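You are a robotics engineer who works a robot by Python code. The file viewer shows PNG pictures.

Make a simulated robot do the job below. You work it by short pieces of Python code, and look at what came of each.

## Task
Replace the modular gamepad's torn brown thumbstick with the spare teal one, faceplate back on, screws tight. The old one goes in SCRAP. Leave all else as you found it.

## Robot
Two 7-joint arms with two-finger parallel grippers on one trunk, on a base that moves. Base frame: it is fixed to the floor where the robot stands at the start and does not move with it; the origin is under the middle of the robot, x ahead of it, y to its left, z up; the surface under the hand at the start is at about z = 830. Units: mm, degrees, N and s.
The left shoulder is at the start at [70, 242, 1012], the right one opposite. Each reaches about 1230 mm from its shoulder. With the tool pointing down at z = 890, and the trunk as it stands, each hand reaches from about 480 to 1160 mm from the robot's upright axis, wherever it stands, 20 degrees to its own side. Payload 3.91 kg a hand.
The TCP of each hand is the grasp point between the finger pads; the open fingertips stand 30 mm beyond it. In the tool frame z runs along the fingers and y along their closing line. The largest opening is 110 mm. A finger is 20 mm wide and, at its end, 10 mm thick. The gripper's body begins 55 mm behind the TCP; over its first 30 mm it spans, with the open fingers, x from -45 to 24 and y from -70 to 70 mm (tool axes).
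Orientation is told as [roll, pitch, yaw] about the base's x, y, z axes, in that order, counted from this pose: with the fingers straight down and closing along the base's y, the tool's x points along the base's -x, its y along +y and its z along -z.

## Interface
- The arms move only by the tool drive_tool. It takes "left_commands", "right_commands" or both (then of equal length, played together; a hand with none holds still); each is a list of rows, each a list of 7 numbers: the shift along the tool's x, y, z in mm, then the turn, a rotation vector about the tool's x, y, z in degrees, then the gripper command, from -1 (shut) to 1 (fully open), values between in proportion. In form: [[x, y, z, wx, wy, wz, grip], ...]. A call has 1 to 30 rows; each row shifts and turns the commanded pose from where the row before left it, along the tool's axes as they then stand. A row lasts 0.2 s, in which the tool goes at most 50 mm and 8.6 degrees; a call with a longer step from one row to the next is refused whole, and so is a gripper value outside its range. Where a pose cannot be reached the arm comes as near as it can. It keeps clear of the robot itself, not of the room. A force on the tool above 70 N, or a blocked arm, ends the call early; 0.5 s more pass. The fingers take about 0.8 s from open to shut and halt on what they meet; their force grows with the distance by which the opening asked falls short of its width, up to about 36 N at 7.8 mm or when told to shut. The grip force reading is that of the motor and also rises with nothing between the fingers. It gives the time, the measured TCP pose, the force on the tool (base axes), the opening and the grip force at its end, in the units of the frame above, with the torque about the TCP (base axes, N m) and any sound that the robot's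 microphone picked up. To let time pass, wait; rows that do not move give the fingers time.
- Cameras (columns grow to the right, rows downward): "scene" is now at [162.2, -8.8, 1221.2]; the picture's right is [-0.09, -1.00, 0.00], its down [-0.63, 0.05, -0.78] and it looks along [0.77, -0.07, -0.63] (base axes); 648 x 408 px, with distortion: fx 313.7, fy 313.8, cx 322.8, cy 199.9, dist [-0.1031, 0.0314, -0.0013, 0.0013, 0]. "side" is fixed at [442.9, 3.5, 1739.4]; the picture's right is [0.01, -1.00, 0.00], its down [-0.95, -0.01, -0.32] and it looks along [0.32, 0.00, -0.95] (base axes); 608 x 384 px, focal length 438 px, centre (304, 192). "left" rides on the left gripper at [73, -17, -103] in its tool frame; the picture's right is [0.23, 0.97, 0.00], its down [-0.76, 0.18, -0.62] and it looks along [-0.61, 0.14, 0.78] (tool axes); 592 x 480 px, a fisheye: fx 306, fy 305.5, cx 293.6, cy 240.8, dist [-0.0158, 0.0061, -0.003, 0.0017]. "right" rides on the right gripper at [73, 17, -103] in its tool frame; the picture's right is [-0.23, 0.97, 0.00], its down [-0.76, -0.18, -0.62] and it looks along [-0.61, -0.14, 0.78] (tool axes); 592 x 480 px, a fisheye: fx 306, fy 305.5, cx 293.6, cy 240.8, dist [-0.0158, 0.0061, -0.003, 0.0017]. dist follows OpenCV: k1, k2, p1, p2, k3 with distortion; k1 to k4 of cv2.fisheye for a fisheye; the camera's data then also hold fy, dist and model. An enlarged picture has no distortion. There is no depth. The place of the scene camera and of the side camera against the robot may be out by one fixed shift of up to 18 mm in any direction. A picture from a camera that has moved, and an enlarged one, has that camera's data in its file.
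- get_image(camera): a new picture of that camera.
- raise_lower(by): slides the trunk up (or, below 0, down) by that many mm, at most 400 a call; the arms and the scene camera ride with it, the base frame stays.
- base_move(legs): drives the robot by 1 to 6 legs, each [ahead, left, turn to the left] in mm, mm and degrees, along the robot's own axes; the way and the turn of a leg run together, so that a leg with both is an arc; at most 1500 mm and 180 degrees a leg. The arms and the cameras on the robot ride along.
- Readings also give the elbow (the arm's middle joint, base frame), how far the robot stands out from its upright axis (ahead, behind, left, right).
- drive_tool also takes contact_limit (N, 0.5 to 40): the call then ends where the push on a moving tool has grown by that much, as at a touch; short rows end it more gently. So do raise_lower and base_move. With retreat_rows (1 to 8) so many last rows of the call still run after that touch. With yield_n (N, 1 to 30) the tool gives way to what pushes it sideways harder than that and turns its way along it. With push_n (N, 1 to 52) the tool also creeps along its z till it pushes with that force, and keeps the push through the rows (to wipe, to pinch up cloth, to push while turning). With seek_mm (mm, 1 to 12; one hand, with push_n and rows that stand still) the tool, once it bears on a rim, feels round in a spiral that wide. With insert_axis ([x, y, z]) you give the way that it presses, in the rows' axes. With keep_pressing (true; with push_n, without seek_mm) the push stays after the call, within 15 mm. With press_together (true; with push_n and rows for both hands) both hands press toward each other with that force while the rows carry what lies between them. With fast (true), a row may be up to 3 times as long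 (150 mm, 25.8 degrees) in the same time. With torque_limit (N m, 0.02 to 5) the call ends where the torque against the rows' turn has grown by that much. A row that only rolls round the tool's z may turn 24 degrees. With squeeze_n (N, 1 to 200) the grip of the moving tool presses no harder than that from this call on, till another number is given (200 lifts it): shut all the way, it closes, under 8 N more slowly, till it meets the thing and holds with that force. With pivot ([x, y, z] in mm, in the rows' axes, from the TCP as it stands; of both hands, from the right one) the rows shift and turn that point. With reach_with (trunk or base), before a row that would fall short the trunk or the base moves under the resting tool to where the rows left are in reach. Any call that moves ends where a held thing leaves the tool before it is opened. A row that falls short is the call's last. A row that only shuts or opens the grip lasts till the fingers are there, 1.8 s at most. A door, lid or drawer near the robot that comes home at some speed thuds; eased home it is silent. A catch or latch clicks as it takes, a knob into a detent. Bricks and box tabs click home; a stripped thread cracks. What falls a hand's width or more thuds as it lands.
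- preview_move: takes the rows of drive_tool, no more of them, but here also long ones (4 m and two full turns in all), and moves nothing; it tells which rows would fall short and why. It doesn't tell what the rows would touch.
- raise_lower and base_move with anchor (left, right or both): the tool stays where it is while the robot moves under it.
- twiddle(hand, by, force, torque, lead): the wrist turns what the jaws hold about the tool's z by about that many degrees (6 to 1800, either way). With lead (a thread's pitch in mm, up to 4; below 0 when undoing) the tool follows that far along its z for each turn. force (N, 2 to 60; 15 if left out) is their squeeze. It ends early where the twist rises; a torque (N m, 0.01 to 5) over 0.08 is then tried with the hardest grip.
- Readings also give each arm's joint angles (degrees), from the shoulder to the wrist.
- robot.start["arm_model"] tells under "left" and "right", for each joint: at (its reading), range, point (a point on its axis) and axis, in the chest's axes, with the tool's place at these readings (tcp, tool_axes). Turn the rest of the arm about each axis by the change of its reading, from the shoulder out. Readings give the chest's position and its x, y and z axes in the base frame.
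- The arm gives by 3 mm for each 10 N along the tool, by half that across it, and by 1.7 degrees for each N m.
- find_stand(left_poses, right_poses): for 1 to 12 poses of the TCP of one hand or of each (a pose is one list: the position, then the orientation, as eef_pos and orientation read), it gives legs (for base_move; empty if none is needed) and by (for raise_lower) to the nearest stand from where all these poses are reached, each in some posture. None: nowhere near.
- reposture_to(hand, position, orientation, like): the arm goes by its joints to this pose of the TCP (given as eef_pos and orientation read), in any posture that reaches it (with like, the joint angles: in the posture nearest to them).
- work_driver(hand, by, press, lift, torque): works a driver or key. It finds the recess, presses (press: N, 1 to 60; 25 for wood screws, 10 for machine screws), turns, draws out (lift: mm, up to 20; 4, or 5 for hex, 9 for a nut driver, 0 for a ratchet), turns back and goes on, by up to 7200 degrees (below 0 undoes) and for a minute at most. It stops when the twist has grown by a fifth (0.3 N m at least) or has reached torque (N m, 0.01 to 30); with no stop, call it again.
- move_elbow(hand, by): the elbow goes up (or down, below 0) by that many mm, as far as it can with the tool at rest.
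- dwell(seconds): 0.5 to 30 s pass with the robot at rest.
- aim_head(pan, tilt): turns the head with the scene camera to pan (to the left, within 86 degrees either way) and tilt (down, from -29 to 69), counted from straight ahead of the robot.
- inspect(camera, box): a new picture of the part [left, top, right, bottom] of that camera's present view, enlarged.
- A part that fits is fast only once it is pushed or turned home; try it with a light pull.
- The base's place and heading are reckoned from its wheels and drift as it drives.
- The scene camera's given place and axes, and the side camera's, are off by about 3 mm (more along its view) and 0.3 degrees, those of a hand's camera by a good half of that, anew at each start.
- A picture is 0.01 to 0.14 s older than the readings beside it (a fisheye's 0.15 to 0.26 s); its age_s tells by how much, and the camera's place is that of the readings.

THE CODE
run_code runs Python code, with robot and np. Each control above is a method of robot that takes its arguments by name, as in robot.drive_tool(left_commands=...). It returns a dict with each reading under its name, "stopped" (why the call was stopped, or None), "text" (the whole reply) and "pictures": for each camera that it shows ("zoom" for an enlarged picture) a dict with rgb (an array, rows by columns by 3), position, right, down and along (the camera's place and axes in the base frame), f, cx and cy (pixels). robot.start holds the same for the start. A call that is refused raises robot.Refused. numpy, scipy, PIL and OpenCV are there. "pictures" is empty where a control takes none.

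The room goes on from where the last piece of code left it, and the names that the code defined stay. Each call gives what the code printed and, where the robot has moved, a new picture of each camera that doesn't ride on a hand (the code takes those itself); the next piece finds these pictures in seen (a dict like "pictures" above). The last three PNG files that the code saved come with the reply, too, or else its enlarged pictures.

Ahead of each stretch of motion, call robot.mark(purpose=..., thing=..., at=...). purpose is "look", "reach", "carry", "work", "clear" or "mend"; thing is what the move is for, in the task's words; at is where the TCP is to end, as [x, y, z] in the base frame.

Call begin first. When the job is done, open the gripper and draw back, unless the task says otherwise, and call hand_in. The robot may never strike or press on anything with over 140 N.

Request:
begin()

```text
The code runs in /workdir/runs/start0.
time_s: 0.0
left_eef_pos: [869.1, 277.1, 1033.3]
left_orientation: [0.0, 0.1, 0.0]
left_wrist_force: [0.2, 0.2, -0.5]
left_ft_torque: [0.01, -0.01, 0.01]
left_grip_width: 109.9
left_finger_force: 0.1
left_joint angles: [88.5, 40.0, -63.0, 85.2, 86.0, -115.5, 43.9]
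left_elbow: [507.6, 566.1, 1020.3]
right_eef_pos: [606.8, -204.6, 1093.3]
right_orientation: [0.1, 0.1, -0.1]
right_wrist_force: [0.1, 0.6, 0.1]
right_ft_torque: [0.0, 0.0, 0.03]
right_grip_width: 110.2
right_finger_force: 0.0
right_joint angles: [95.5, 48.7, -62.6, 118.7, -70.8, 115.2, -104.9]
right_elbow: [449.0, -627.0, 1065.0]
trunk travel left (down, up): [-457.0, 483.0]
robot x, y, heading: [1.5, 0.4, 0.0]
stands out: [935.0, 270.0, 663.0, 719.0]
chest position: [10.5, -0.6, 1011.5]
chest axes: [[0.9999, 0.0, -0.0101], [0.0, 1.0, 0.0001], [0.0101, -0.0001, 0.9999]]
head pan, tilt: [-5.0, 38.4]
at 0 s; pictures: scene, side
```

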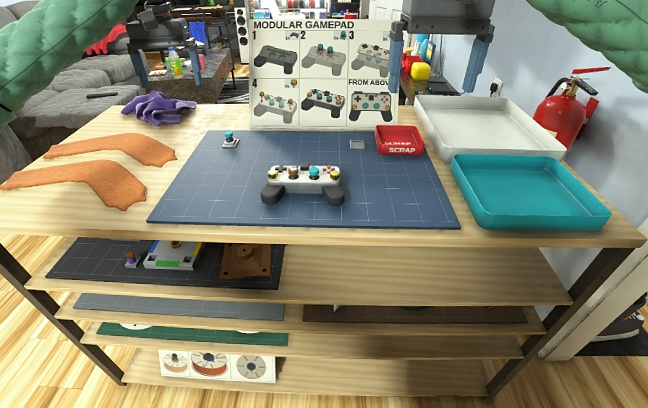

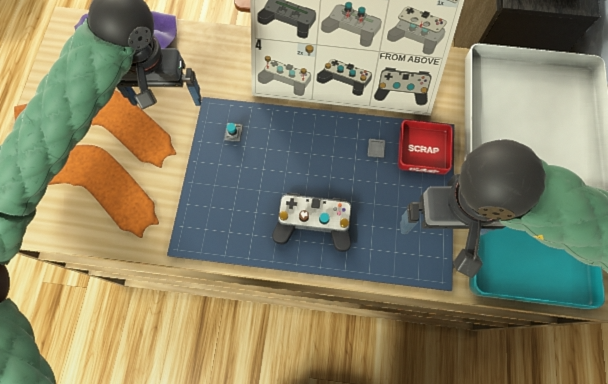

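```python
from PIL import Image
def save(p,name):
    Image.fromarray(p['rgb']).save(name)
r=robot.inspect(camera='scene',box=[245,10,405,135]); print(r['text']); save(r['pictures']['zoom'],'a.png')
r=robot.inspect(camera='scene',box=[250,150,360,220]); save(r['pictures']['zoom'],'b.png')
r=robot.inspect(camera='side',box=[265,185,365,255]); save(r['pictures']['zoom'],'c.png')
print(r['pictures']['zoom'].keys(), r['pictures']['zoom']['rgb'].shape)
print(robot.start.keys())
```

```text
3.10 times; it has an f, cx and cy of its own
dict_keys(['position', 'right', 'down', 'along', 'f', 'cx', 'cy', 'age_s', 'rgb']) (384, 608, 3)
dict_keys(['stopped', 'text', 'time_s', 'left_eef_pos', 'left_orientation', 'left_wrist_force', 'left_ft_torque', 'left_grip_width', 'left_finger_force', 'left_joint angles', 'left_elbow', 'right_eef_pos', 'right_orientation', 'right_wrist_force', 'right_ft_torque', 'right_grip_width', 'right_finger_force', 'right_joint angles', 'right_elbow', 'trunk travel left (down, up)', 'robot x, y, heading', 'stands out', 'chest position', 'chest axes', 'head pan, tilt', 'pictures', 'arm_model'])
at 0 s; pictures: a.png, b.png, c.png
```

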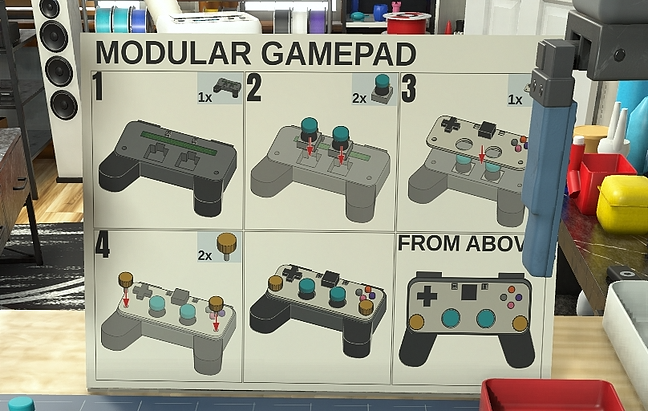

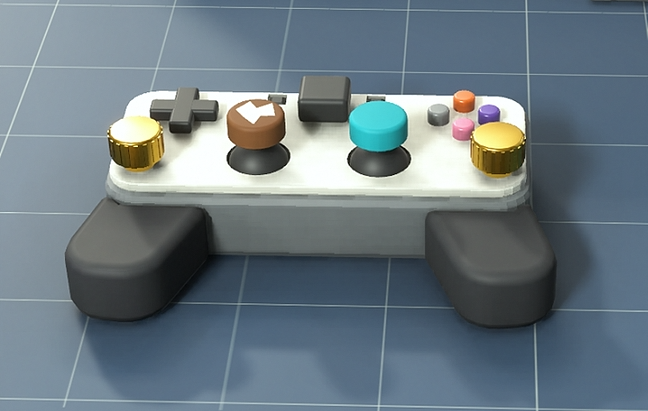

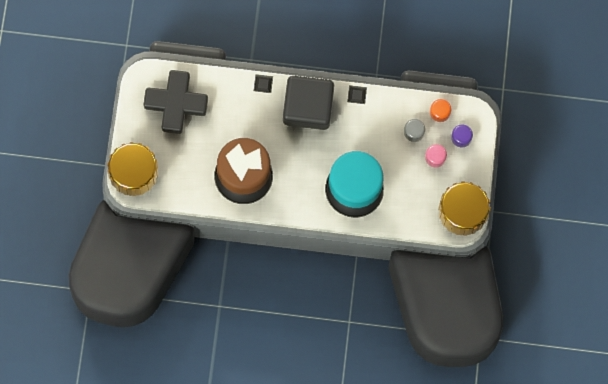

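```python
r=robot.inspect(camera='scene',box=[250,28,325,80]); save(r['pictures']['zoom'],'a.png')
r=robot.inspect(camera='scene',box=[320,28,400,80]); save(r['pictures']['zoom'],'b.png')
r=robot.inspect(camera='scene',box=[250,76,325,128]); save(r['pictures']['zoom'],'c.png')
```

```text
at 0 s; pictures: a.png, b.png, c.png
```

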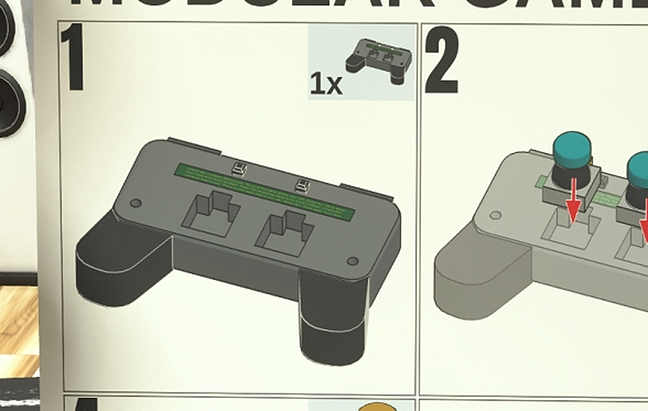

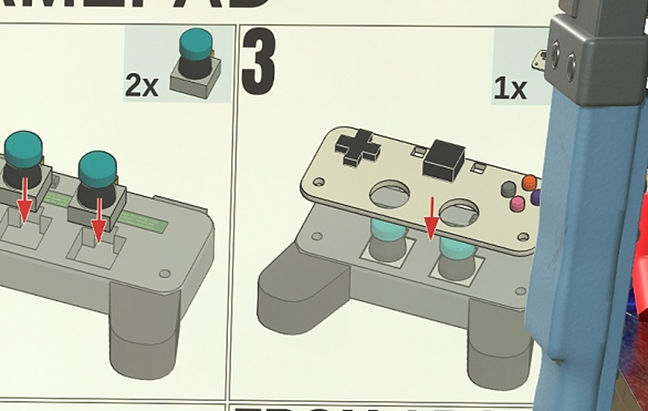

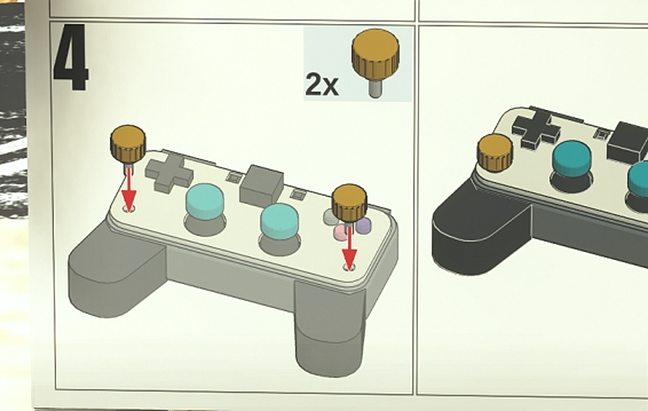

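```python
r=robot.inspect(camera='scene',box=[205,122,255,156]); save(r['pictures']['zoom'],'a.png')
r=robot.inspect(camera='side',box=[205,112,265,152]); save(r['pictures']['zoom'],'b.png')
r=robot.inspect(camera='scene',box=[335,115,435,165]); save(r['pictures']['zoom'],'c.png')
print(robot.start['arm_model'])
```

```text
{'left': {'at': [88.52, 40.0, -63.02, 85.15, 85.97, -115.47, 43.91], 'range': [[-66.0, 170.0], [-23.0, 147.0], [-147.0, 147.0], [2.0, 144.0], [-164.0, 164.0], [-115.0, 115.0], [-172.0, 172.0]], 'point': [[59.8, 156.0, 1.3], [59.8, 242.6, 1.3], [184.1, 346.9, -0.6], [495.5, 564.9, 11.3], [624.7, 490.8, 80.1], [842.8, 278.4, 230.1], [843.9, 278.4, 175.1]], 'axis': [[0.0, -1.0, 0.0001], [0.0157, 0.0001, 0.9999], [-0.766, -0.6428, 0.0121], [0.2776, -0.3476, -0.8956], [-0.6426, 0.6258, -0.4421], [-0.6929, -0.7209, -0.0134], [-0.0189, -0.0004, 0.9998]], 'slides': [False, False, False, False, False, False, False], 'tcp': [846.4, 278.4, 40.2], 'tool_axes': [[-0.9998, -0.0007, -0.0189], [-0.0007, 1.0, 0.0004], [0.0189, 0.0004, -0.9998]]}, 'right': {'at': [95.45, 48.72, -62.59, 118.67, -70.83, 115.21, -104.91], 'range': [[-66.0, 170.0], [-23.0, 147.0], [-147.0, 147.0], [2.0, 144.0], [-164.0, 164.0], [-115.0, 115.0], [-172.0, 172.0]], 'point': [[59.8, -155.8, 1.4], [59.8, -242.4, 1.4], [166.2, -364.3, 12.6], [437.4, -627.1, 58.5], [505.7, -501.5, 138.8], [582.0, -204.6, 284.7], [583.1, -204.7, 229.7]], 'axis': [[0.0, -1.0, 0.0001], [0.105, -0.0001, -0.9945], [0.656, -0.7515, 0.0693], [-0.4373, -0.3036, 0.8465], [0.225, 0.8744, 0.4298], [-0.966, 0.2577, -0.0186], [0.0191, -0.0006, -0.9998]], 'slides': [False, False, False, False, False, False, False], 'tcp': [585.7, -204.7, 94.7], 'tool_axes': [[-0.9998, 0.0005, -0.0191], [0.0005, 1.0, -0.0006], [0.0191, -0.0006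, -0.9998]]}}
at 0 s; pictures: a.png, b.png, c.png
```

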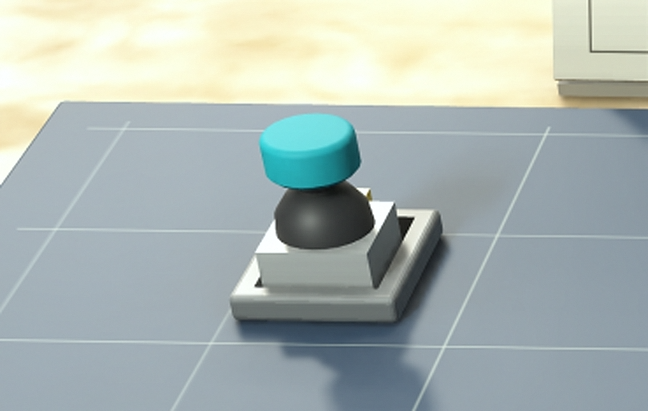

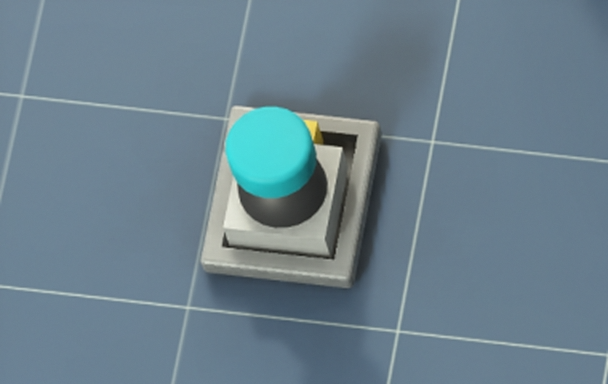

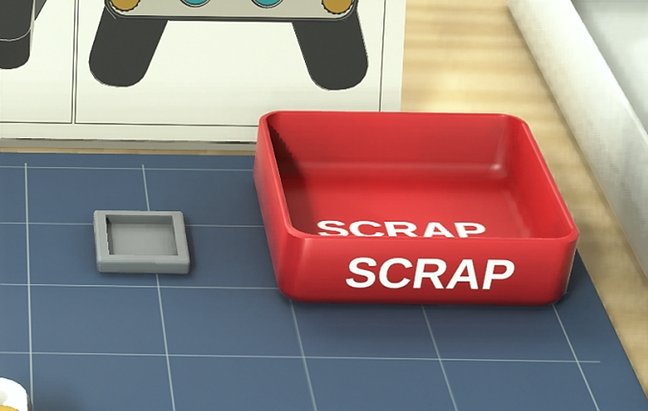

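```python
l=robot.get_image(camera='left'); print(l['text']); save(l['pictures']['left'],'a.png')
r=robot.get_image(camera='right'); save(r['pictures']['right'],'b.png')
print({k:v for k,v in r['pictures']['right'].items() if k!='rgb'})
r=robot.inspect(camera='side',box=[350,130,405,166]); save(r['pictures']['zoom'],'c.png')
print({k:v for k,v in r['pictures']['zoom'].items() if k!='rgb'})
print({k:v for k,v in robot.start['pictures']['scene'].items() if k!='rgb'})
```

```text
taken
{'position': array([ 534.2, -188.4, 1195.9]), 'right': array([ 0.2274,  0.9738, -0.0018]), 'down': array([ 0.7621, -0.1768,  0.6229]), 'along': array([ 0.6062, -0.1431, -0.7823]), 'f': 306.0, 'cx': 293.6, 'cy': 240.8, 'fy': 305.5, 'dist': array([-0.0158,  0.0061, -0.003 ,  0.0017]), 'model': 'fisheye', 'age_s': 0.184}
{'position': array([ 442.9,    3.5, 1739.4]), 'right': array([ 0.0091, -1.    ,  0.    ]), 'down': array([-0.9461, -0.0086, -0.3238]), 'along': array([ 0.3238,  0.0029, -0.9461]), 'f': 4671.7, 'cx': -480.0, 'cy': 661.3, 'age_s': 0.095}
{'position': array([ 162.2,   -8.8, 1221.2]), 'right': array([-8.720e-02, -9.962e-01,  8.000e-04]), 'down': array([-0.626 ,  0.0542, -0.7779]), 'along': array([ 0.7749, -0.0683, -0.6284]), 'f': 313.7, 'cx': 322.8, 'cy': 199.9, 'fy': 313.8, 'dist': array([-0.1031,  0.0314, -0.0013,  0.0013,  0.    ]), 'model': 'radial', 'age_s': 0.045}
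at 0 s; pictures: a.png, b.png, c.png
```

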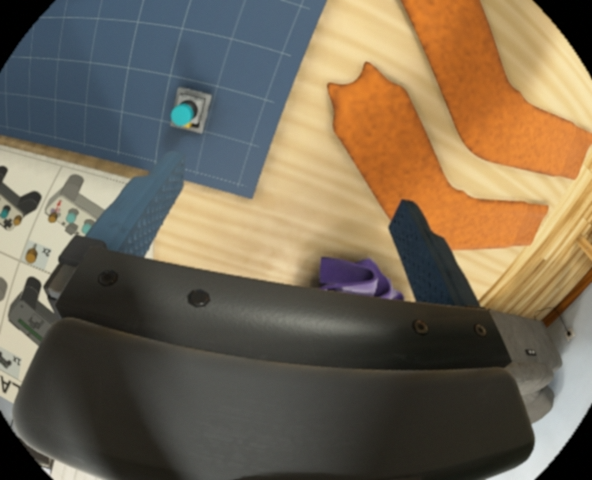

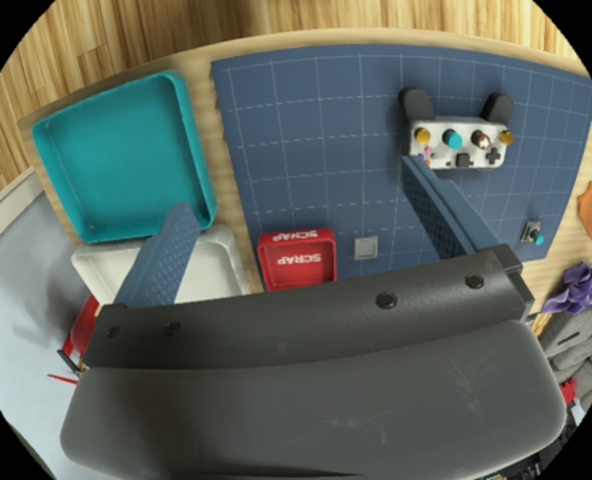

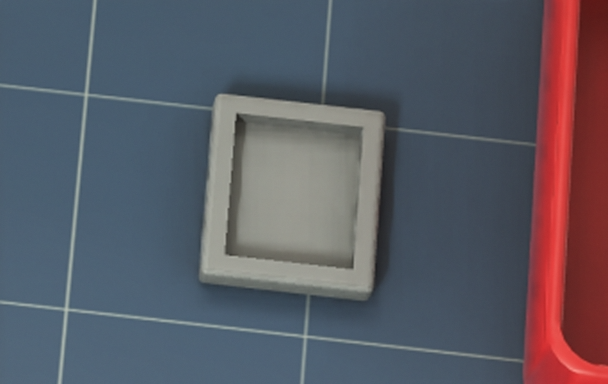

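```python
import cv2
from scipy.spatial.transform import Rotation as Rot
np.set_printoptions(precision=2,suppress=True,linewidth=150)
def ray(p,u,v):
    fx=p['f']; fy=p.get('fy',fx)
    K=np.array([[fx,0,p['cx']],[0,fy,p['cy']],[0,0,1.]])
    m=p.get('model')
    if m=='fisheye':
        x,y=cv2.fisheye.undistortPoints(np.array([[[u,v]]],float),K,np.array(p['dist'],float))[0,0]
    elif m=='radial':
        x,y=cv2.undistortPoints(np.array([[[u,v]]],float),K,np.array(p['dist'],float))[0,0]
    else:
        x,y=(u-p['cx'])/fx,(v-p['cy'])/fy
    d=x*np.array(p['right'])+y*np.array(p['down'])+np.array(p['along'])
    return np.array(p['position'],float),d/np.linalg.norm(d)
def proj(p,X):
    X=np.atleast_2d(np.array(X,float))-np.array(p['position'])
    c=np.stack([X@p['right'],X@p['down'],X@p['along']],1)
    fx=p['f']; fy=p.get('fy',fx)
    K=np.array([[fx,0,p['cx']],[0,fy,p['cy']],[0,0,1.]])
    m=p.get('model')
    if m=='fisheye':
        return cv2.fisheye.projectPoints(c.reshape(-1,1,3),np.zeros(3),np.zeros(3),K,np.array(p['dist'],float))[0].reshape(-1,2)
    if m=='radial':
        return cv2.projectPoints(c.reshape(-1,1,3),np.zeros(3),np.zeros(3),K,np.array(p['dist'],float))[0].reshape(-1,2)
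    return np.stack([fx*c[:,0]/c[:,2]+p['cx'],fy*c[:,1]/c[:,2]+p['cy']],1)
def onz(p,u,v,z):
    o,d=ray(p,u,v); return o+d*(z-o[2])/d[2]
def tri(*obs):
    A=np.zeros((3,3));b=np.zeros(3);rs=[]
    for p,u,v in obs:
        o,d=ray(p,u,v);M=np.eye(3)-np.outer(d,d);A+=M;b+=M@o;rs.append((o,M))
    X=np.linalg.solve(A,b)
    return X,[round(float(np.linalg.norm(M@(X-o))),2) for o,M in rs]
def zoom(cam,box,name=None):
    p=robot.inspect(camera=cam,box=[int(b) for b in box])['pictures']['zoom']
    if name: save(p,name)
    return p
Zsc=zoom('scene',[250,150,360,220]); Zsi=zoom('side',[265,185,365,255])
Zr=zoom('right',[395,80,525,180],'a.png')
Zl=zoom('left',[150,75,230,145],'b.png')
Zr2=zoom('right',[500,205,570,260],'c.png')
for n,a,b in [('screwL',(134,130),(131,165)),('screwR',(499,136),(465,205)),('brown',(256,111),(242,163)),('teal',(378,115),(356,177)),('block',(325,85),(309,98))]:
    print(n,tri((Zsc,*a),(Zsi,*b)))
```

```text
screwL (array([689.26,  46.95, 872.15]), [0.99, 0.99])
screwR (array([674.78, -77.36, 872.27]), [0.46, 0.46])
brown (array([688.75,   5.2 , 877.85]), [1.13, 1.13])
teal (array([683.9 , -36.7 , 877.08]), [0.58, 0.58])
block (array([717.1 , -19.61, 869.  ]), [0.76, 0.76])
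at 0 s; pictures: a.png, b.png, c.png
```

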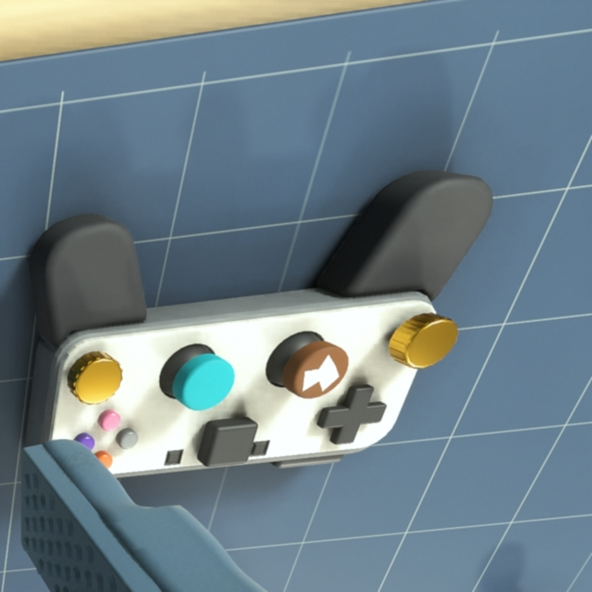

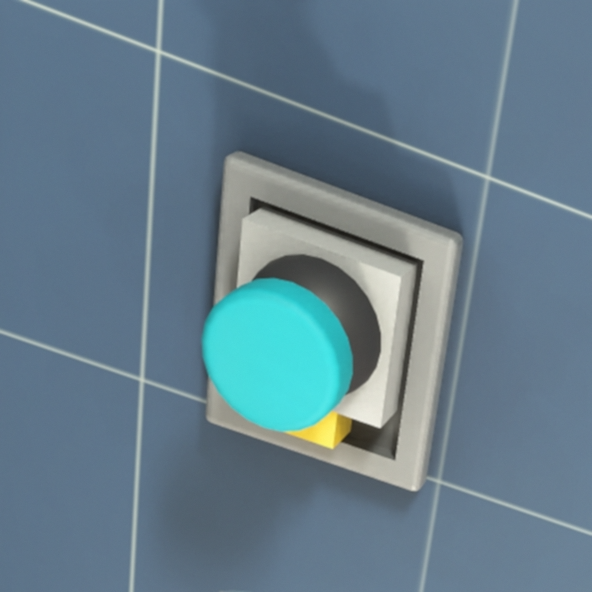

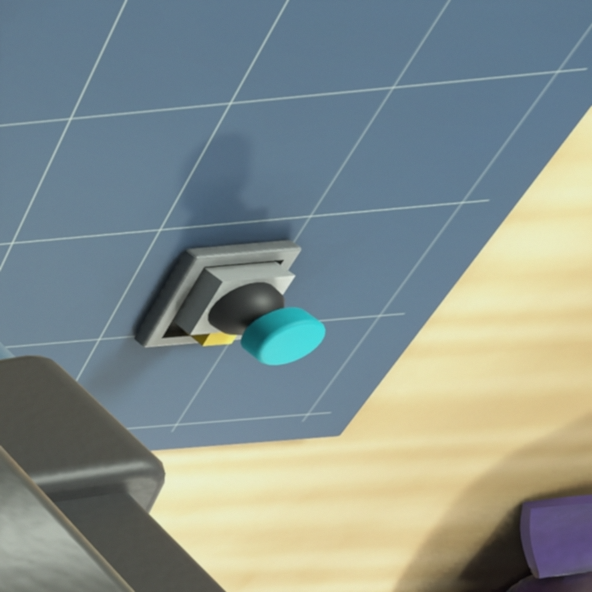

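```python
Zsc2=zoom('scene',[205,122,255,156]); Zsi2=zoom('side',[205,112,265,152])
print('spare hands',tri((Zl,272,358),(Zr2,290,342)))
print('spare fixed',tri((Zsc2,308,134),(Zsi2,269,145)))
# nest corner near-left (toward robot, +y)
print('nest corner hands',tri((Zl,461,235),(Zr2,299,246)))
print('nest corner fixed',tri((Zsc2,232,296),(Zsi2,202,264)))
for n,X,uv in [('sL',[689.26,46.95,872.15],(428,343)),('sR',[674.78,-77.36,872.27],(98,381)),('brown',[688.75,5.2,877.85],(321,372)),('teal',[683.9,-36.7,877.08],(207,383))]:
    o,d=ray(Zr,*uv); X=np.array(X); P=o+d*((X-o)@d); print(n,P-X, onz(Zr,*uv,X[2]))
# grid
for uv in [(158,50),(486,177),(141,378),(437,484)]: print(onz(Zl,*uv,832))
print()
for uv in [(69,119),(230,103),(392,88),(555,71),(162,229),(309,216),(458,202),(377,315)]: print(onz(Zr2,*uv,832))
```

```text
spare hands (array([882.65, 175.85, 870.82]), [1.13, 1.13])
spare fixed (array([895.4 , 168.13, 861.14]), [1.67, 1.67])
nest corner hands (array([867.07, 195.73, 840.14]), [1.49, 1.49])
nest corner fixed (array([878.77, 187.43, 832.08]), [1.83, 1.83])
sL [-7.91  9.41  3.56] [682.98  59.07 872.15]
sR [-6.54 10.99  1.44] [668.84 -65.82 872.27]
brown [-7.38 10.04  3.04] [682.79  17.21 877.85]
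teal [-7.31 10.28  1.97] [677.48 -25.41 877.08]
[852.3 147.9 832. ]
[858.23 198.25 832.  ]
[902.72 142.04 832.  ]
[909.29 192.46 832.  ]

[800.95 107.45 832.  ]
[806.61 158.12 832.  ]
[812.65 208.34 832.  ]
[817.84 257.61 832.  ]
[856.95 153.2  832.  ]
[862.72 202.48 832.  ]
[868.08 251.44 832.  ]
[918.56 246.25 832.  ]
at 0 s; pictures: 019_zoom.png, 020_zoom.png
```

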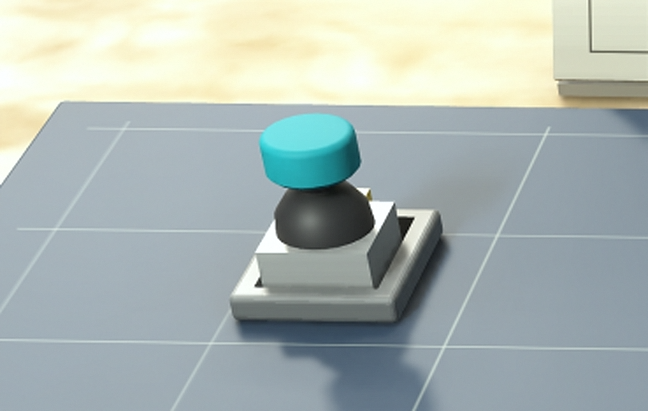

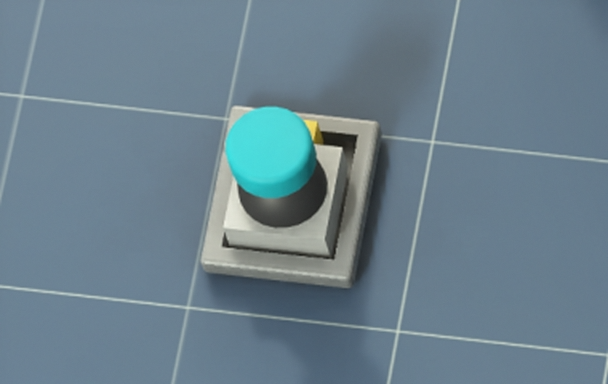

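```python
from scipy.optimize import least_squares
from scipy.ndimage import map_coordinates, gaussian_filter1d, median_filter
MAT=np.array([853.,149.,835.,-6.6])
def matR(M=None):
    M=MAT if M is None else M
    return Rot.from_euler('z',M[3],degrees=True).as_matrix()
def m2b(P,M=None):
    M=MAT if M is None else M
    return np.array(P,float)@matR(M).T+M[:3]
def b2m(P,M=None):
    M=MAT if M is None else M
    return (np.array(P,float)-M[:3])@matR(M)
def corr(p,c):
    q=dict(p); R=Rot.from_rotvec(np.radians(c[3:6])).as_matrix()
    q['position']=np.array(p['position'])+c[:3]
    for k in ('right','down','along'): q[k]=R@np.array(p[k])
    return q
def find_cross(p,i,j,w=9,s=0.1):
    a=np.arange(-w,w+s/2,s); A,B=np.meshgrid(a,a,indexing='ij')
    X=m2b(np.stack([A.ravel()+50*i,B.ravel()+50*j,0*A.ravel()],1))
    if ((X[0]-p['position'])@p['along'])<10: return None
    H,W=p['rgb'].shape[:2]
    c4=proj(p,X[[0,len(a)-1,-len(a),-1]])
    if c4[:,0].min()<1 or c4[:,1].min()<1 or c4[:,0].max()>W-2 or c4[:,1].max()>H-2: return None
    uv=proj(p,X)
    im=np.stack([map_coordinates(p['rgb'][...,k].astype(float),[uv[:,1],uv[:,0]],order=1).reshape(A.shape) for k in range(3)],-1)
    blue=(im[...,2]>im[...,0]*1.12)&(im[...,2]>im[...,1]*1.03)
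    if blue.mean()<0.72: return None
    g=im[...,0]
    out=[]
    for ax in (1,0):
        pr=gaussian_filter1d(np.median(g,axis=ax),2); pr=pr-median_filter(pr,61,mode='nearest')
        k=pr.argmax()
        if pr[k]<8 or k<12 or k>len(a)-13: return None
        ww=np.clip(pr[k-12:k+13]-0.3*pr[k],0,None); out.append((ww@a[k-12:k+13])/ww.sum())
    return proj(p,m2b([out[0]+50*i,out[1]+50*j,0]))[0]
def grid_obs(pics,c0,w=9):
    obs=[]
    for p in pics:
        q=corr(p,c0)
        for i in range(-6,2):
            for j in range(-10,3):
                uv=find_cross(q,i,j,w)
                if uv is not None: obs.append((p,i,j,uv))
    return obs
def fit_cam(obs,c0):
    def f(c):
        return np.concatenate([(onz(corr(p,c),*uv,MAT[2])-m2b([50*i,50*j,0]))[:2] for p,i,j,uv in obs])
    s=least_squares(f,c0,loss='soft_l1',f_scale=0.15,diff_step=None,x_scale=[1,1,1,.1,.1,.1])
    return s.x,s.fun.reshape(-1,2)
def tiles(cam,x0,y0,x1,y1,w,h,ov=0.75):
    out=[]
    for y in np.linspace(y0,y1-h,max(1,int(np.ceil((y1-y0-h)/(h*ov)))+1)):
        for x in np.linspace(x0,x1-w,max(1,int(np.ceil((x1-x0-w)/(w*ov)))+1)):
            out.append(zoom(cam,[x,y,x+w,y+h]))
    return out
T={'scene':tiles('scene',150,125,460,232,130,82),'side':tiles('side',165,95,455,290,130,82),
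   'right':tiles('right',215,45,590,270,130,130),'left':tiles('left',20,0,320,190,130,130)}
C={}
O={}
for k in T:
    c0=np.array([-11,9,8,0,0,0.]) if k in('scene','side') else np.zeros(6)
    O[k]=grid_obs(T[k],c0)
    C[k],res=fit_cam(O[k],c0)
    print(k,len(T[k]),len(O[k]),C[k],np.median(np.abs(res)),np.abs(res).max())
save(T['right'][3],'a.png')
```

```text
scene 6 126 [-11.01   9.65   1.98  -0.03  -0.43   0.02] 0.06556736939761265 0.28000172935230694
side 9 98 [-6.48  9.37 -2.3  -0.04 -0.01 -0.11] 0.02502706904340357 0.1747424134790947
right 8 92 [ 0.97  0.28 -0.68  0.08  0.18 -0.03] 0.07313436378282745 0.4228143285684496
left 6 58 [ 2.36 -0.17 -1.79 -0.05  0.12 -0.1 ] 0.045170837298286415 0.26009014063251357
at 0 s; pictures: a.png
```

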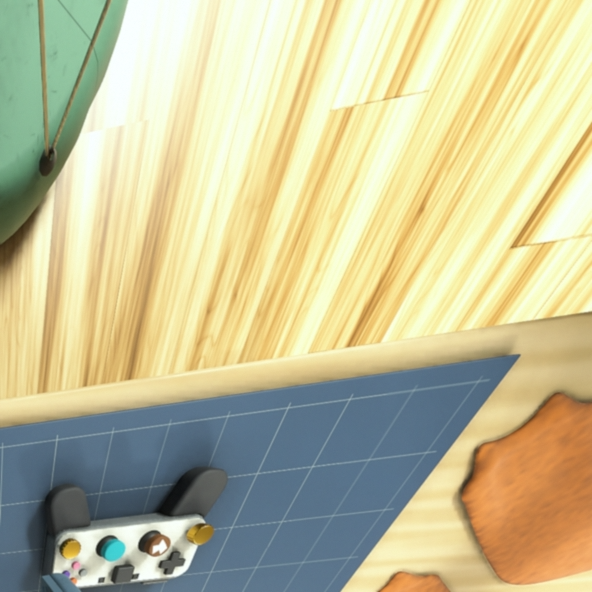

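```python
def cz(cam,box,name=None):
    return corr(zoom(cam,box,name),C[cam])
Zsc,Zsi,Zr=corr(Zsc,C['scene']),corr(Zsi,C['side']),corr(Zr,C['right'])
Zsc2,Zsi2,Zr2,Zl=corr(Zsc2,C['scene']),corr(Zsi2,C['side']),corr(Zr2,C['right']),corr(Zl,C['left'])
for n,a,b,c in [('screwL',(134,130),(131,165),(428,343)),('screwR',(499,136),(465,205),(98,381)),('brown',(256,111),(242,163),(321,372)),('teal',(378,115),(356,177),(207,383)),('block',(325,85),(309,98),(233,441))]:
    X,e=tri((Zsc,*a),(Zsi,*b),(Zr,*c));print(n,X,b2m(X),e)
X,e=tri((Zl,272,358),(Zr2,290,342),(Zsc2,308,134),(Zsi2,269,145));print('spare',X,b2m(X),e)
A=cz('scene',[262,160,304,187],'a.png');B=cz('scene',[300,160,342,187],'b.png');D=cz('right',[465,112,520,172],'c.png')
```

```text
screwL [680.59  55.54 877.72] [-160.53 -112.65   42.72] [0.47, 0.28, 0.62]
screwR [665.93 -67.91 878.49] [-160.9  -236.98   43.49] [0.15, 0.13, 0.06]
brown [680.05  14.03 883.6 ] [-156.3  -153.95   48.6 ] [0.42, 0.56, 0.42]
teal [675.02 -27.68 882.88] [-156.49 -195.97   47.88] [0.38, 0.27, 0.59]
block [706.64 -10.48 876.07] [-127.06 -175.25   41.07] [0.38, 1.03, 1.31]
spare [883.24 175.68 870.12] [26.97 29.98 35.12] [0.68, 0.21, 0.43, 0.15]
at 0 s; pictures: a.png, b.png, c.png
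```

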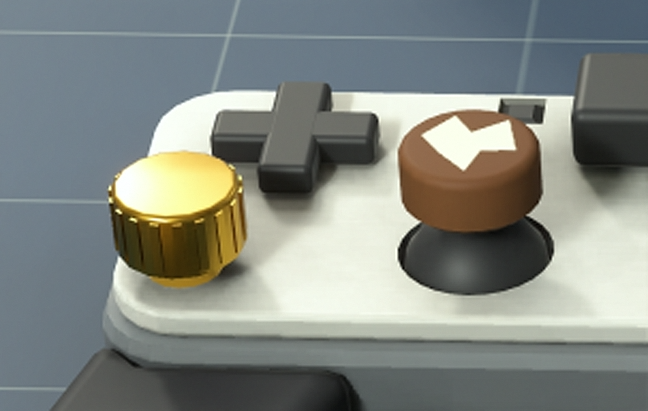

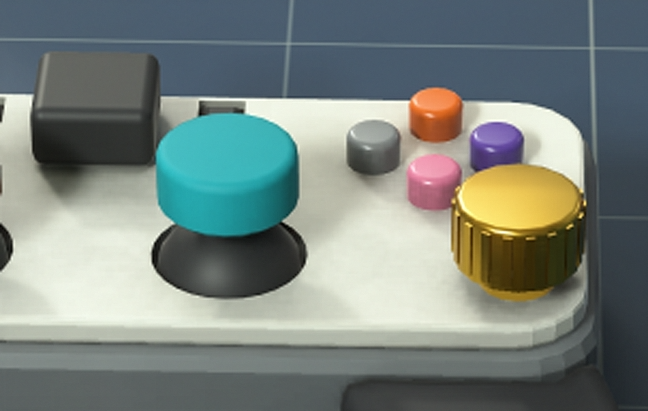

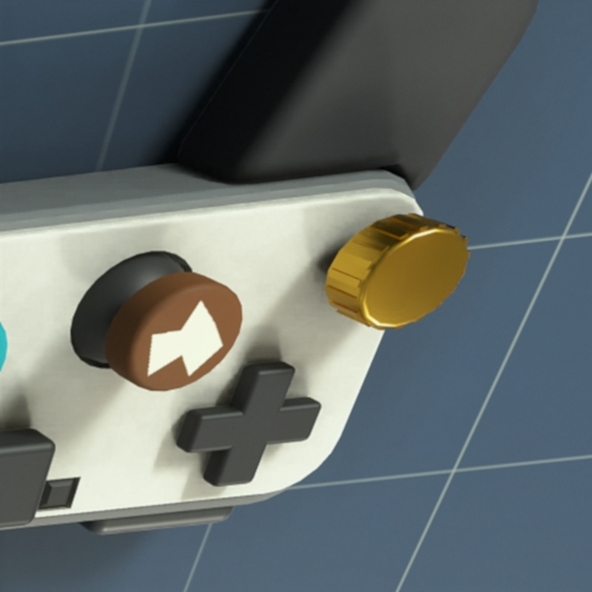

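```python
def circ(c,r,n=72):
    t=np.linspace(0,2*np.pi,n+1); return np.stack([c[0]+r*np.cos(t),c[1]+r*np.sin(t),c[2]+0*t],1)
def rect(c,hx,hy):
    return np.array([[c[0]+a*hx,c[1]+b*hy,c[2]] for a,b in[(1,1),(1,-1),(-1,-1),(-1,1),(1,1)]])
def overlay(p,curves,name,sc=2,base=False,col=(255,0,0)):
    im=cv2.resize(p['rgb'],None,fx=sc,fy=sc,interpolation=cv2.INTER_CUBIC)
    for c in curves:
        uv=(proj(p,c if base else m2b(c))+0.5)*sc-0.5
        cv2.polylines(im,[np.round(uv*16).astype(np.int32)],False,col,1,cv2.LINE_AA,4)
    Image.fromarray(im).save(name)
# small square window corners
for a,b,c in [((499,98),(255,74),(40,511)),((546,98),(273,76),(73,507)),((544,124),(271,93),(80,477))]:
    X,e=tri((A,*a),(Zsi,*b),(D,*c));print(b2m(X),e)
cv=[]
for s in(1,-1):
    cv+=[circ([-161,-175+62*s,43],9),circ([-161,-175+62*s,32],9),circ([-161,-175+62*s,28],5.5),circ([-157,-175+21*s,48],10),circ([-157,-175+21*s,38],10),circ([-157,-175+21*s,28],11)]
cv+=[rect([-128,-175,42],9,9),rect([-128,-175,28],9,9),rect([-146,-175,28],31,71)]
overlay(Zsc,cv,'a.png');overlay(Zsi,cv,'b.png');overlay(Zr,cv,'c.png')
```

```text
[-113.14 -154.12   26.42] [2.17, 1.44, 2.49]
[-118.26 -159.34   34.56] [2.7, 1.66, 3.01]
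[-124.7  -159.52   34.08] [2.71, 1.41, 2.97]
at 0 s; pictures: a.png, b.png, c.png
```

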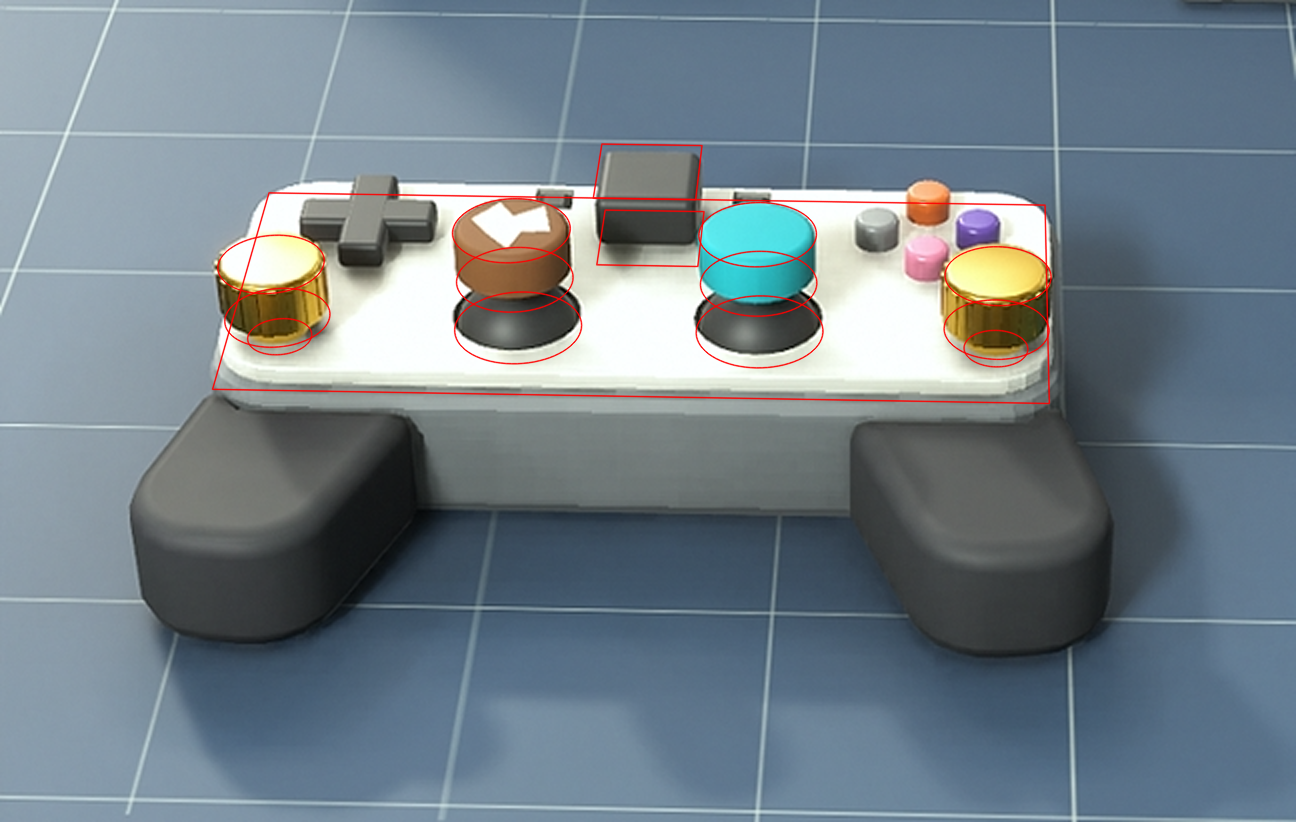

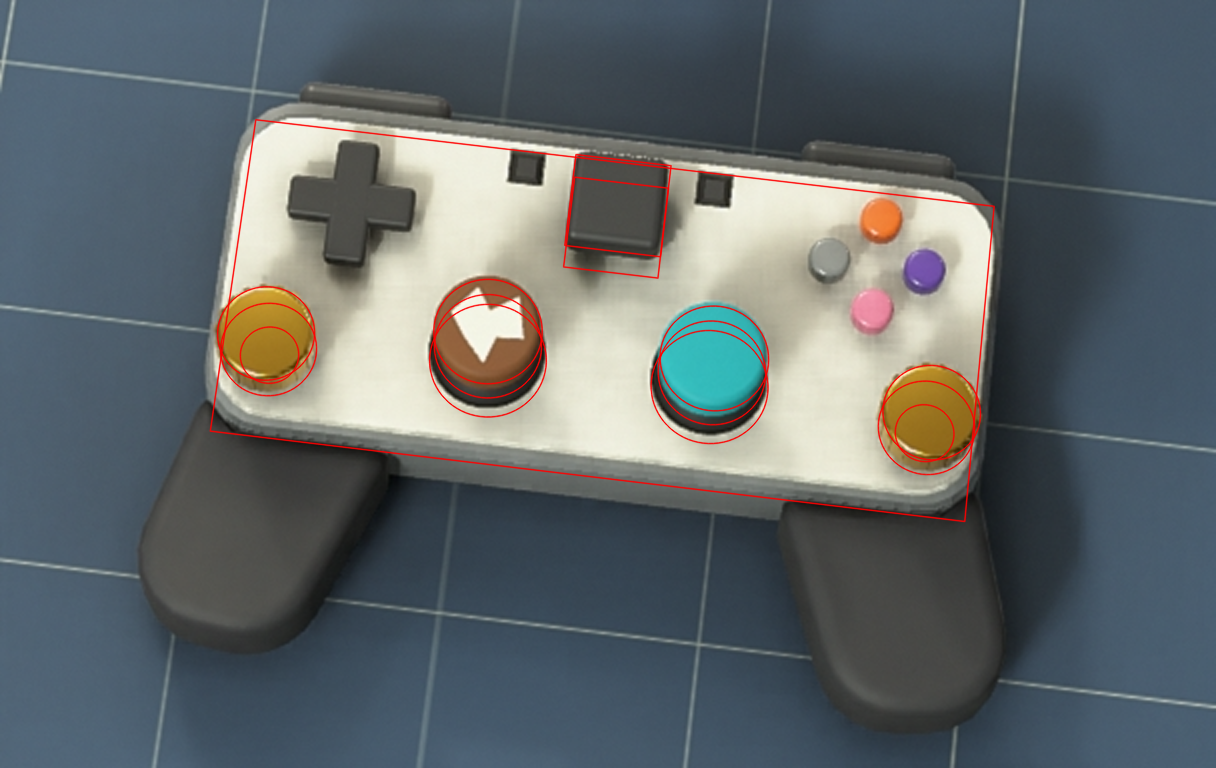

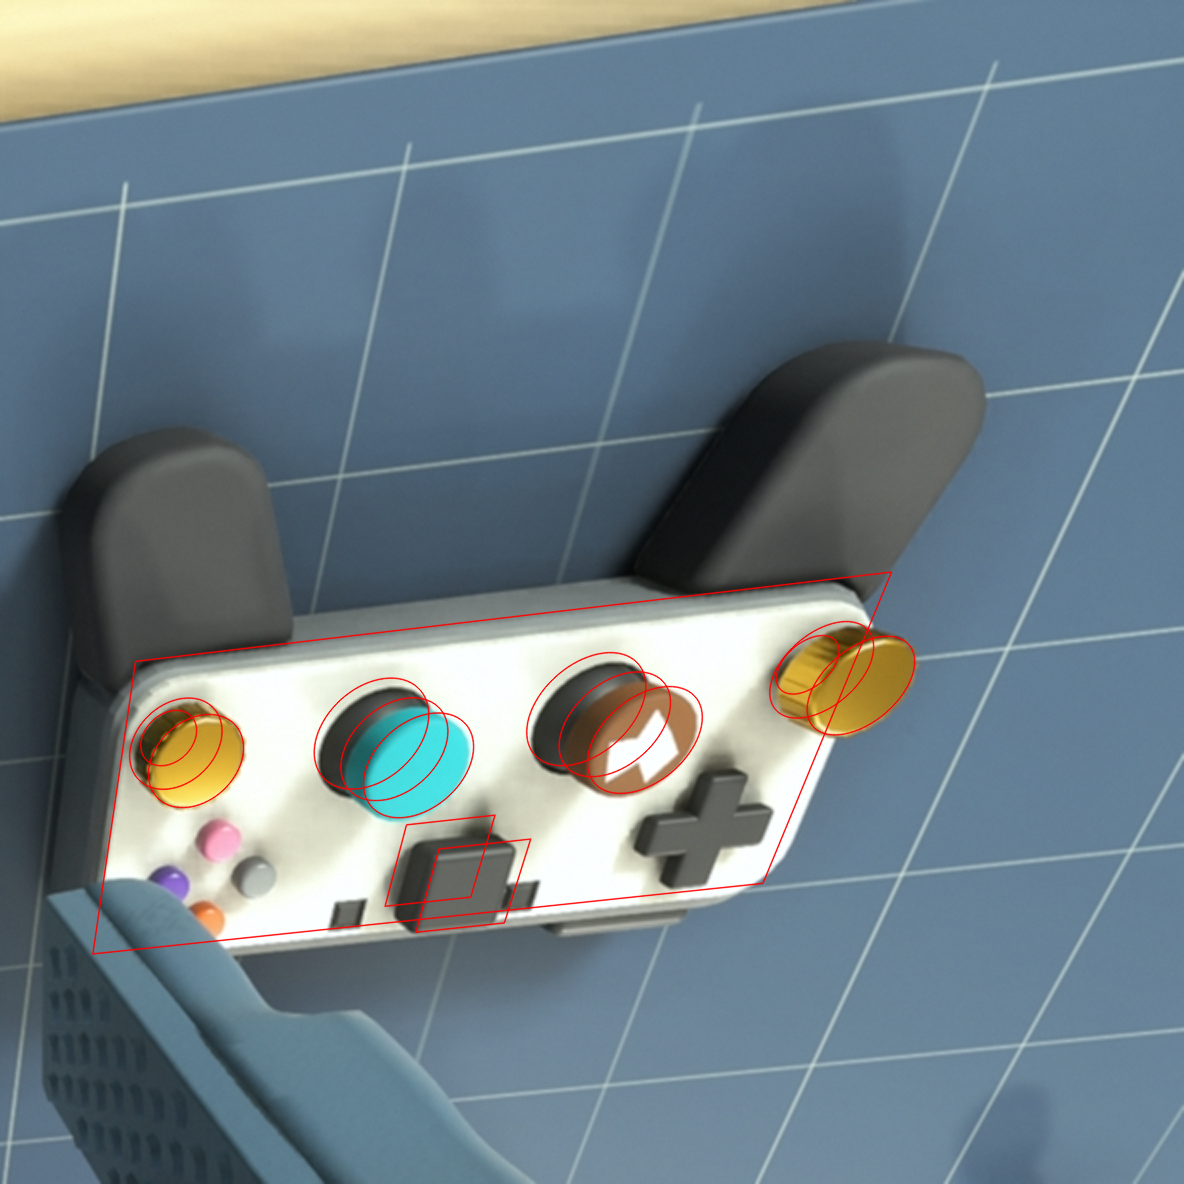

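```python
h=lambda uv:((uv[0]+.5)/2-.5,(uv[1]+.5)/2-.5)
for a,b,c in [((734,193),(698,172),(361,927)),((770,193),(733,175),(330,929)),((537,189),(511,149),(532,907))]:
    X,e=tri((Zsc,*h(a)),(Zsi,*h(b)),(Zr,*h(c)));print(b2m(X),e)
cv=[]
for s in(1,-1):
    cv+=[circ([-161,-175+62*s,43.5],9),circ([-161,-175+62*s,33],9),circ([-161,-175+62*s,30],5),circ([-156,-175+21*s,48],10),circ([-156,-175+21*s,39],10),circ([-156,-175+21*s,30],11)]
cv+=[rect([-126,-175,40],9,9),rect([-126,-175,30],9,9),rect([-144,-175,30],30,70)]
overlay(A,cv,'a.png');overlay(Zsi,cv,'b.png')
N=cz('side',[350,130,405,166]); S=cz('scene',[335,115,435,165]); S2=cz('side',[385,112,470,182],'c.png')
for a,b in [((104,216),(236,113)),((172,216),(363,127)),((178,255),(353,269)),((108,254),(225,255))]:
    X,e=tri((S,*a),(N,*b));print('nest',X,b2m(X),e)
```

```text
[-115.76 -189.32   30.05] [0.16, 0.08, 0.23]
[-115.8  -195.95   30.13] [0.08, 0.22, 0.19]
[-115.88 -153.42   30.19] [0.05, 0.24, 0.24]
nest [ 867.31 -135.87  839.92] [  46.96 -281.33    4.92] [0.31, 0.31]
nest [ 863.99 -162.76  840.43] [  46.75 -308.43    5.43] [0.02, 0.02]
nest [ 831.08 -158.92  840.99] [  13.61 -308.4     5.99] [0.01, 0.01]
nest [ 834.04 -132.03  841.09] [  13.47 -281.35    6.09] [0.27, 0.27]
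at 0 s; pictures: a.png, b.png, c.png
```

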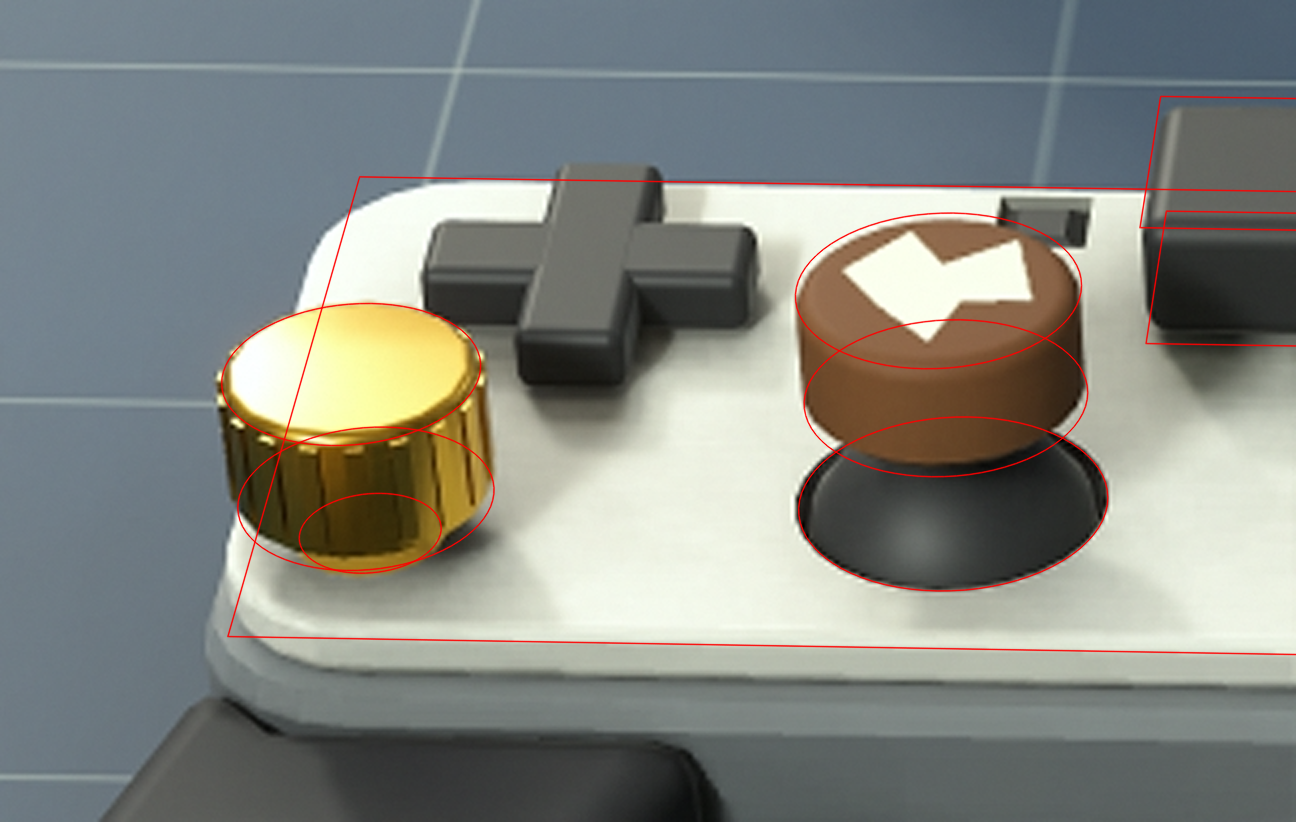

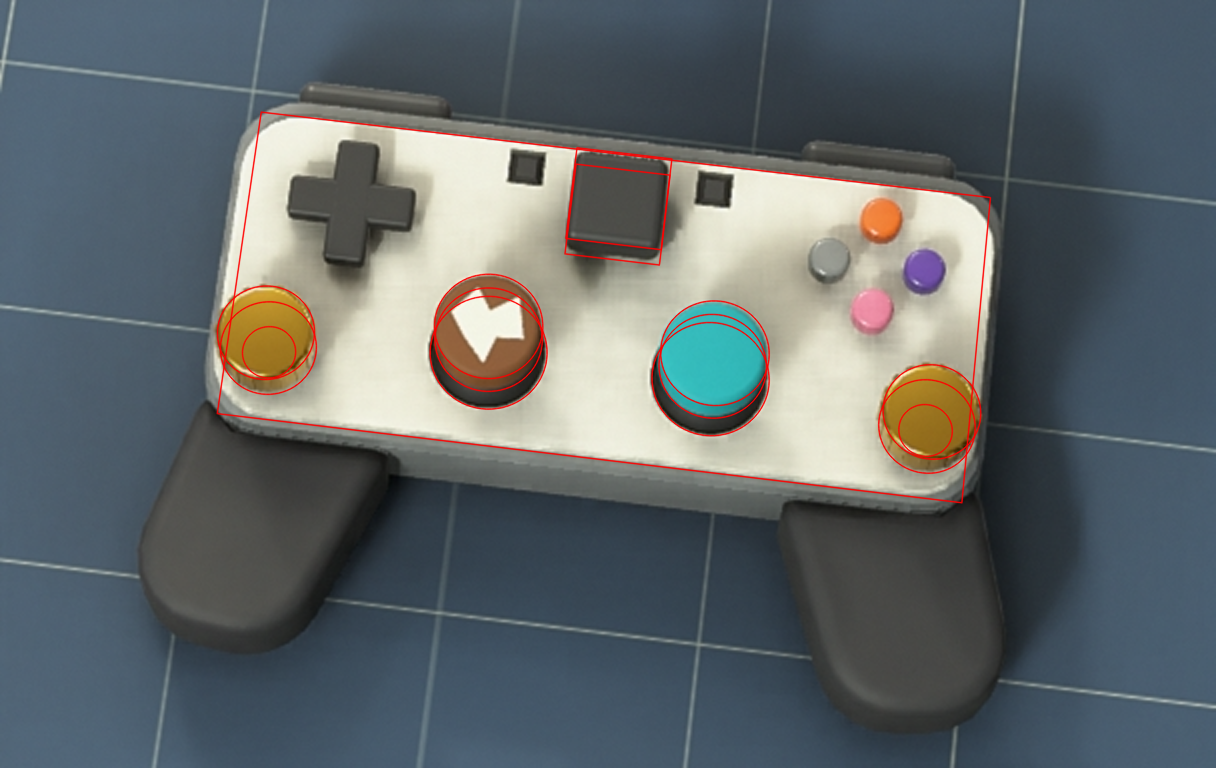

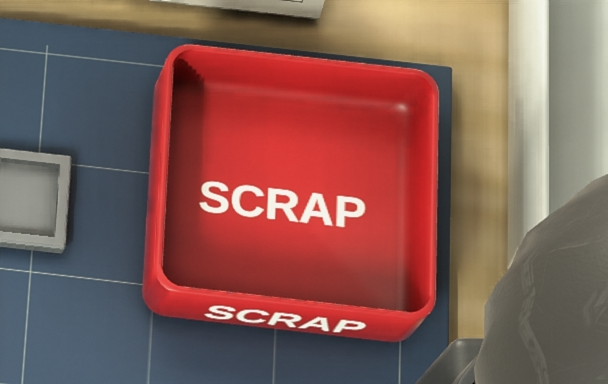

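```python
def ortho(p,x0,x1,y0,y1,z,s=0.125,step=10):
    xs=np.arange(x1,x0,-s); ys=np.arange(y1,y0,-s)
    X,Y=np.meshgrid(xs,ys,indexing='ij')
    uv=proj(p,m2b(np.stack([X.ravel(),Y.ravel(),z+0*X.ravel()],1))).astype(np.float32)
    im=cv2.remap(p['rgb'],uv[:,0].reshape(X.shape),uv[:,1].reshape(X.shape),cv2.INTER_CUBIC)
    im=np.ascontiguousarray(im)
    if step:
        for x in np.arange(np.ceil(x0/step)*step,x1,step):
            cv2.putText(im,str(int(x)),(0,int((x1-x)/s)),0,0.4,(255,255,0),1)
            for y in np.arange(np.ceil(y0/step)*step,y1,step):
                cv2.drawMarker(im,(int(round((y1-y)/s)),int(round((x1-x)/s))),(255,0,0),cv2.MARKER_CROSS,7,1)
        for y in np.arange(np.ceil(y0/step)*step,y1,step): cv2.putText(im,str(int(y)),(int((y1-y)/s)-15,10),0,0.4,(255,255,0),1)
    return im
Image.fromarray(np.hstack([ortho(Zsi,-235,-150,-160,-80,20),ortho(Zr,-235,-150,-160,-80,20)])).save('a.png')
Image.fromarray(np.hstack([ortho(Zsc,-235,-150,-160,-80,20),ortho(Zsc,-235,-150,-160,-80,2)])).save('b.png')
sd=corr(robot.start['pictures']['side'],C['side']); sc=corr(robot.start['pictures']['scene'],C['scene'])
print(b2m(onz(sc,200,233,832)),b2m(onz(sc,400,236,832)),b2m(onz(sc,147,223,835)),b2m(onz(sd,168,256,835)))
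zoom('side',[385,130,560,290],'c.png');
for uv in [(165,50),(437,75),(433,312),(158,283)]: print(b2m(onz(S2,*uv,28)))
for uv in [(262,113),(520,114),(578,238),(288,235)]: print(b2m(onz(S,*uv,28)))
```

```text
[-290.58    3.74   -3.  ] [-286.75 -352.9    -3.  ] [-271.83  113.46    0.  ] [-265.23  116.57    0.  ]
[ 560.03 -498.56 -807.  ]
[ 564.25 -713.85 -807.  ]
[ 360.31 -713.57 -807.  ]
[ 358.55 -503.25 -807.  ]
[1892.79 -624.39 -807.  ]
[1900.13 -979.53 -807.  ]
[1546.96 -978.54 -807.  ]
[1544.12 -620.06 -807.  ]
at 0 s; pictures: a.png, b.png, c.png
```

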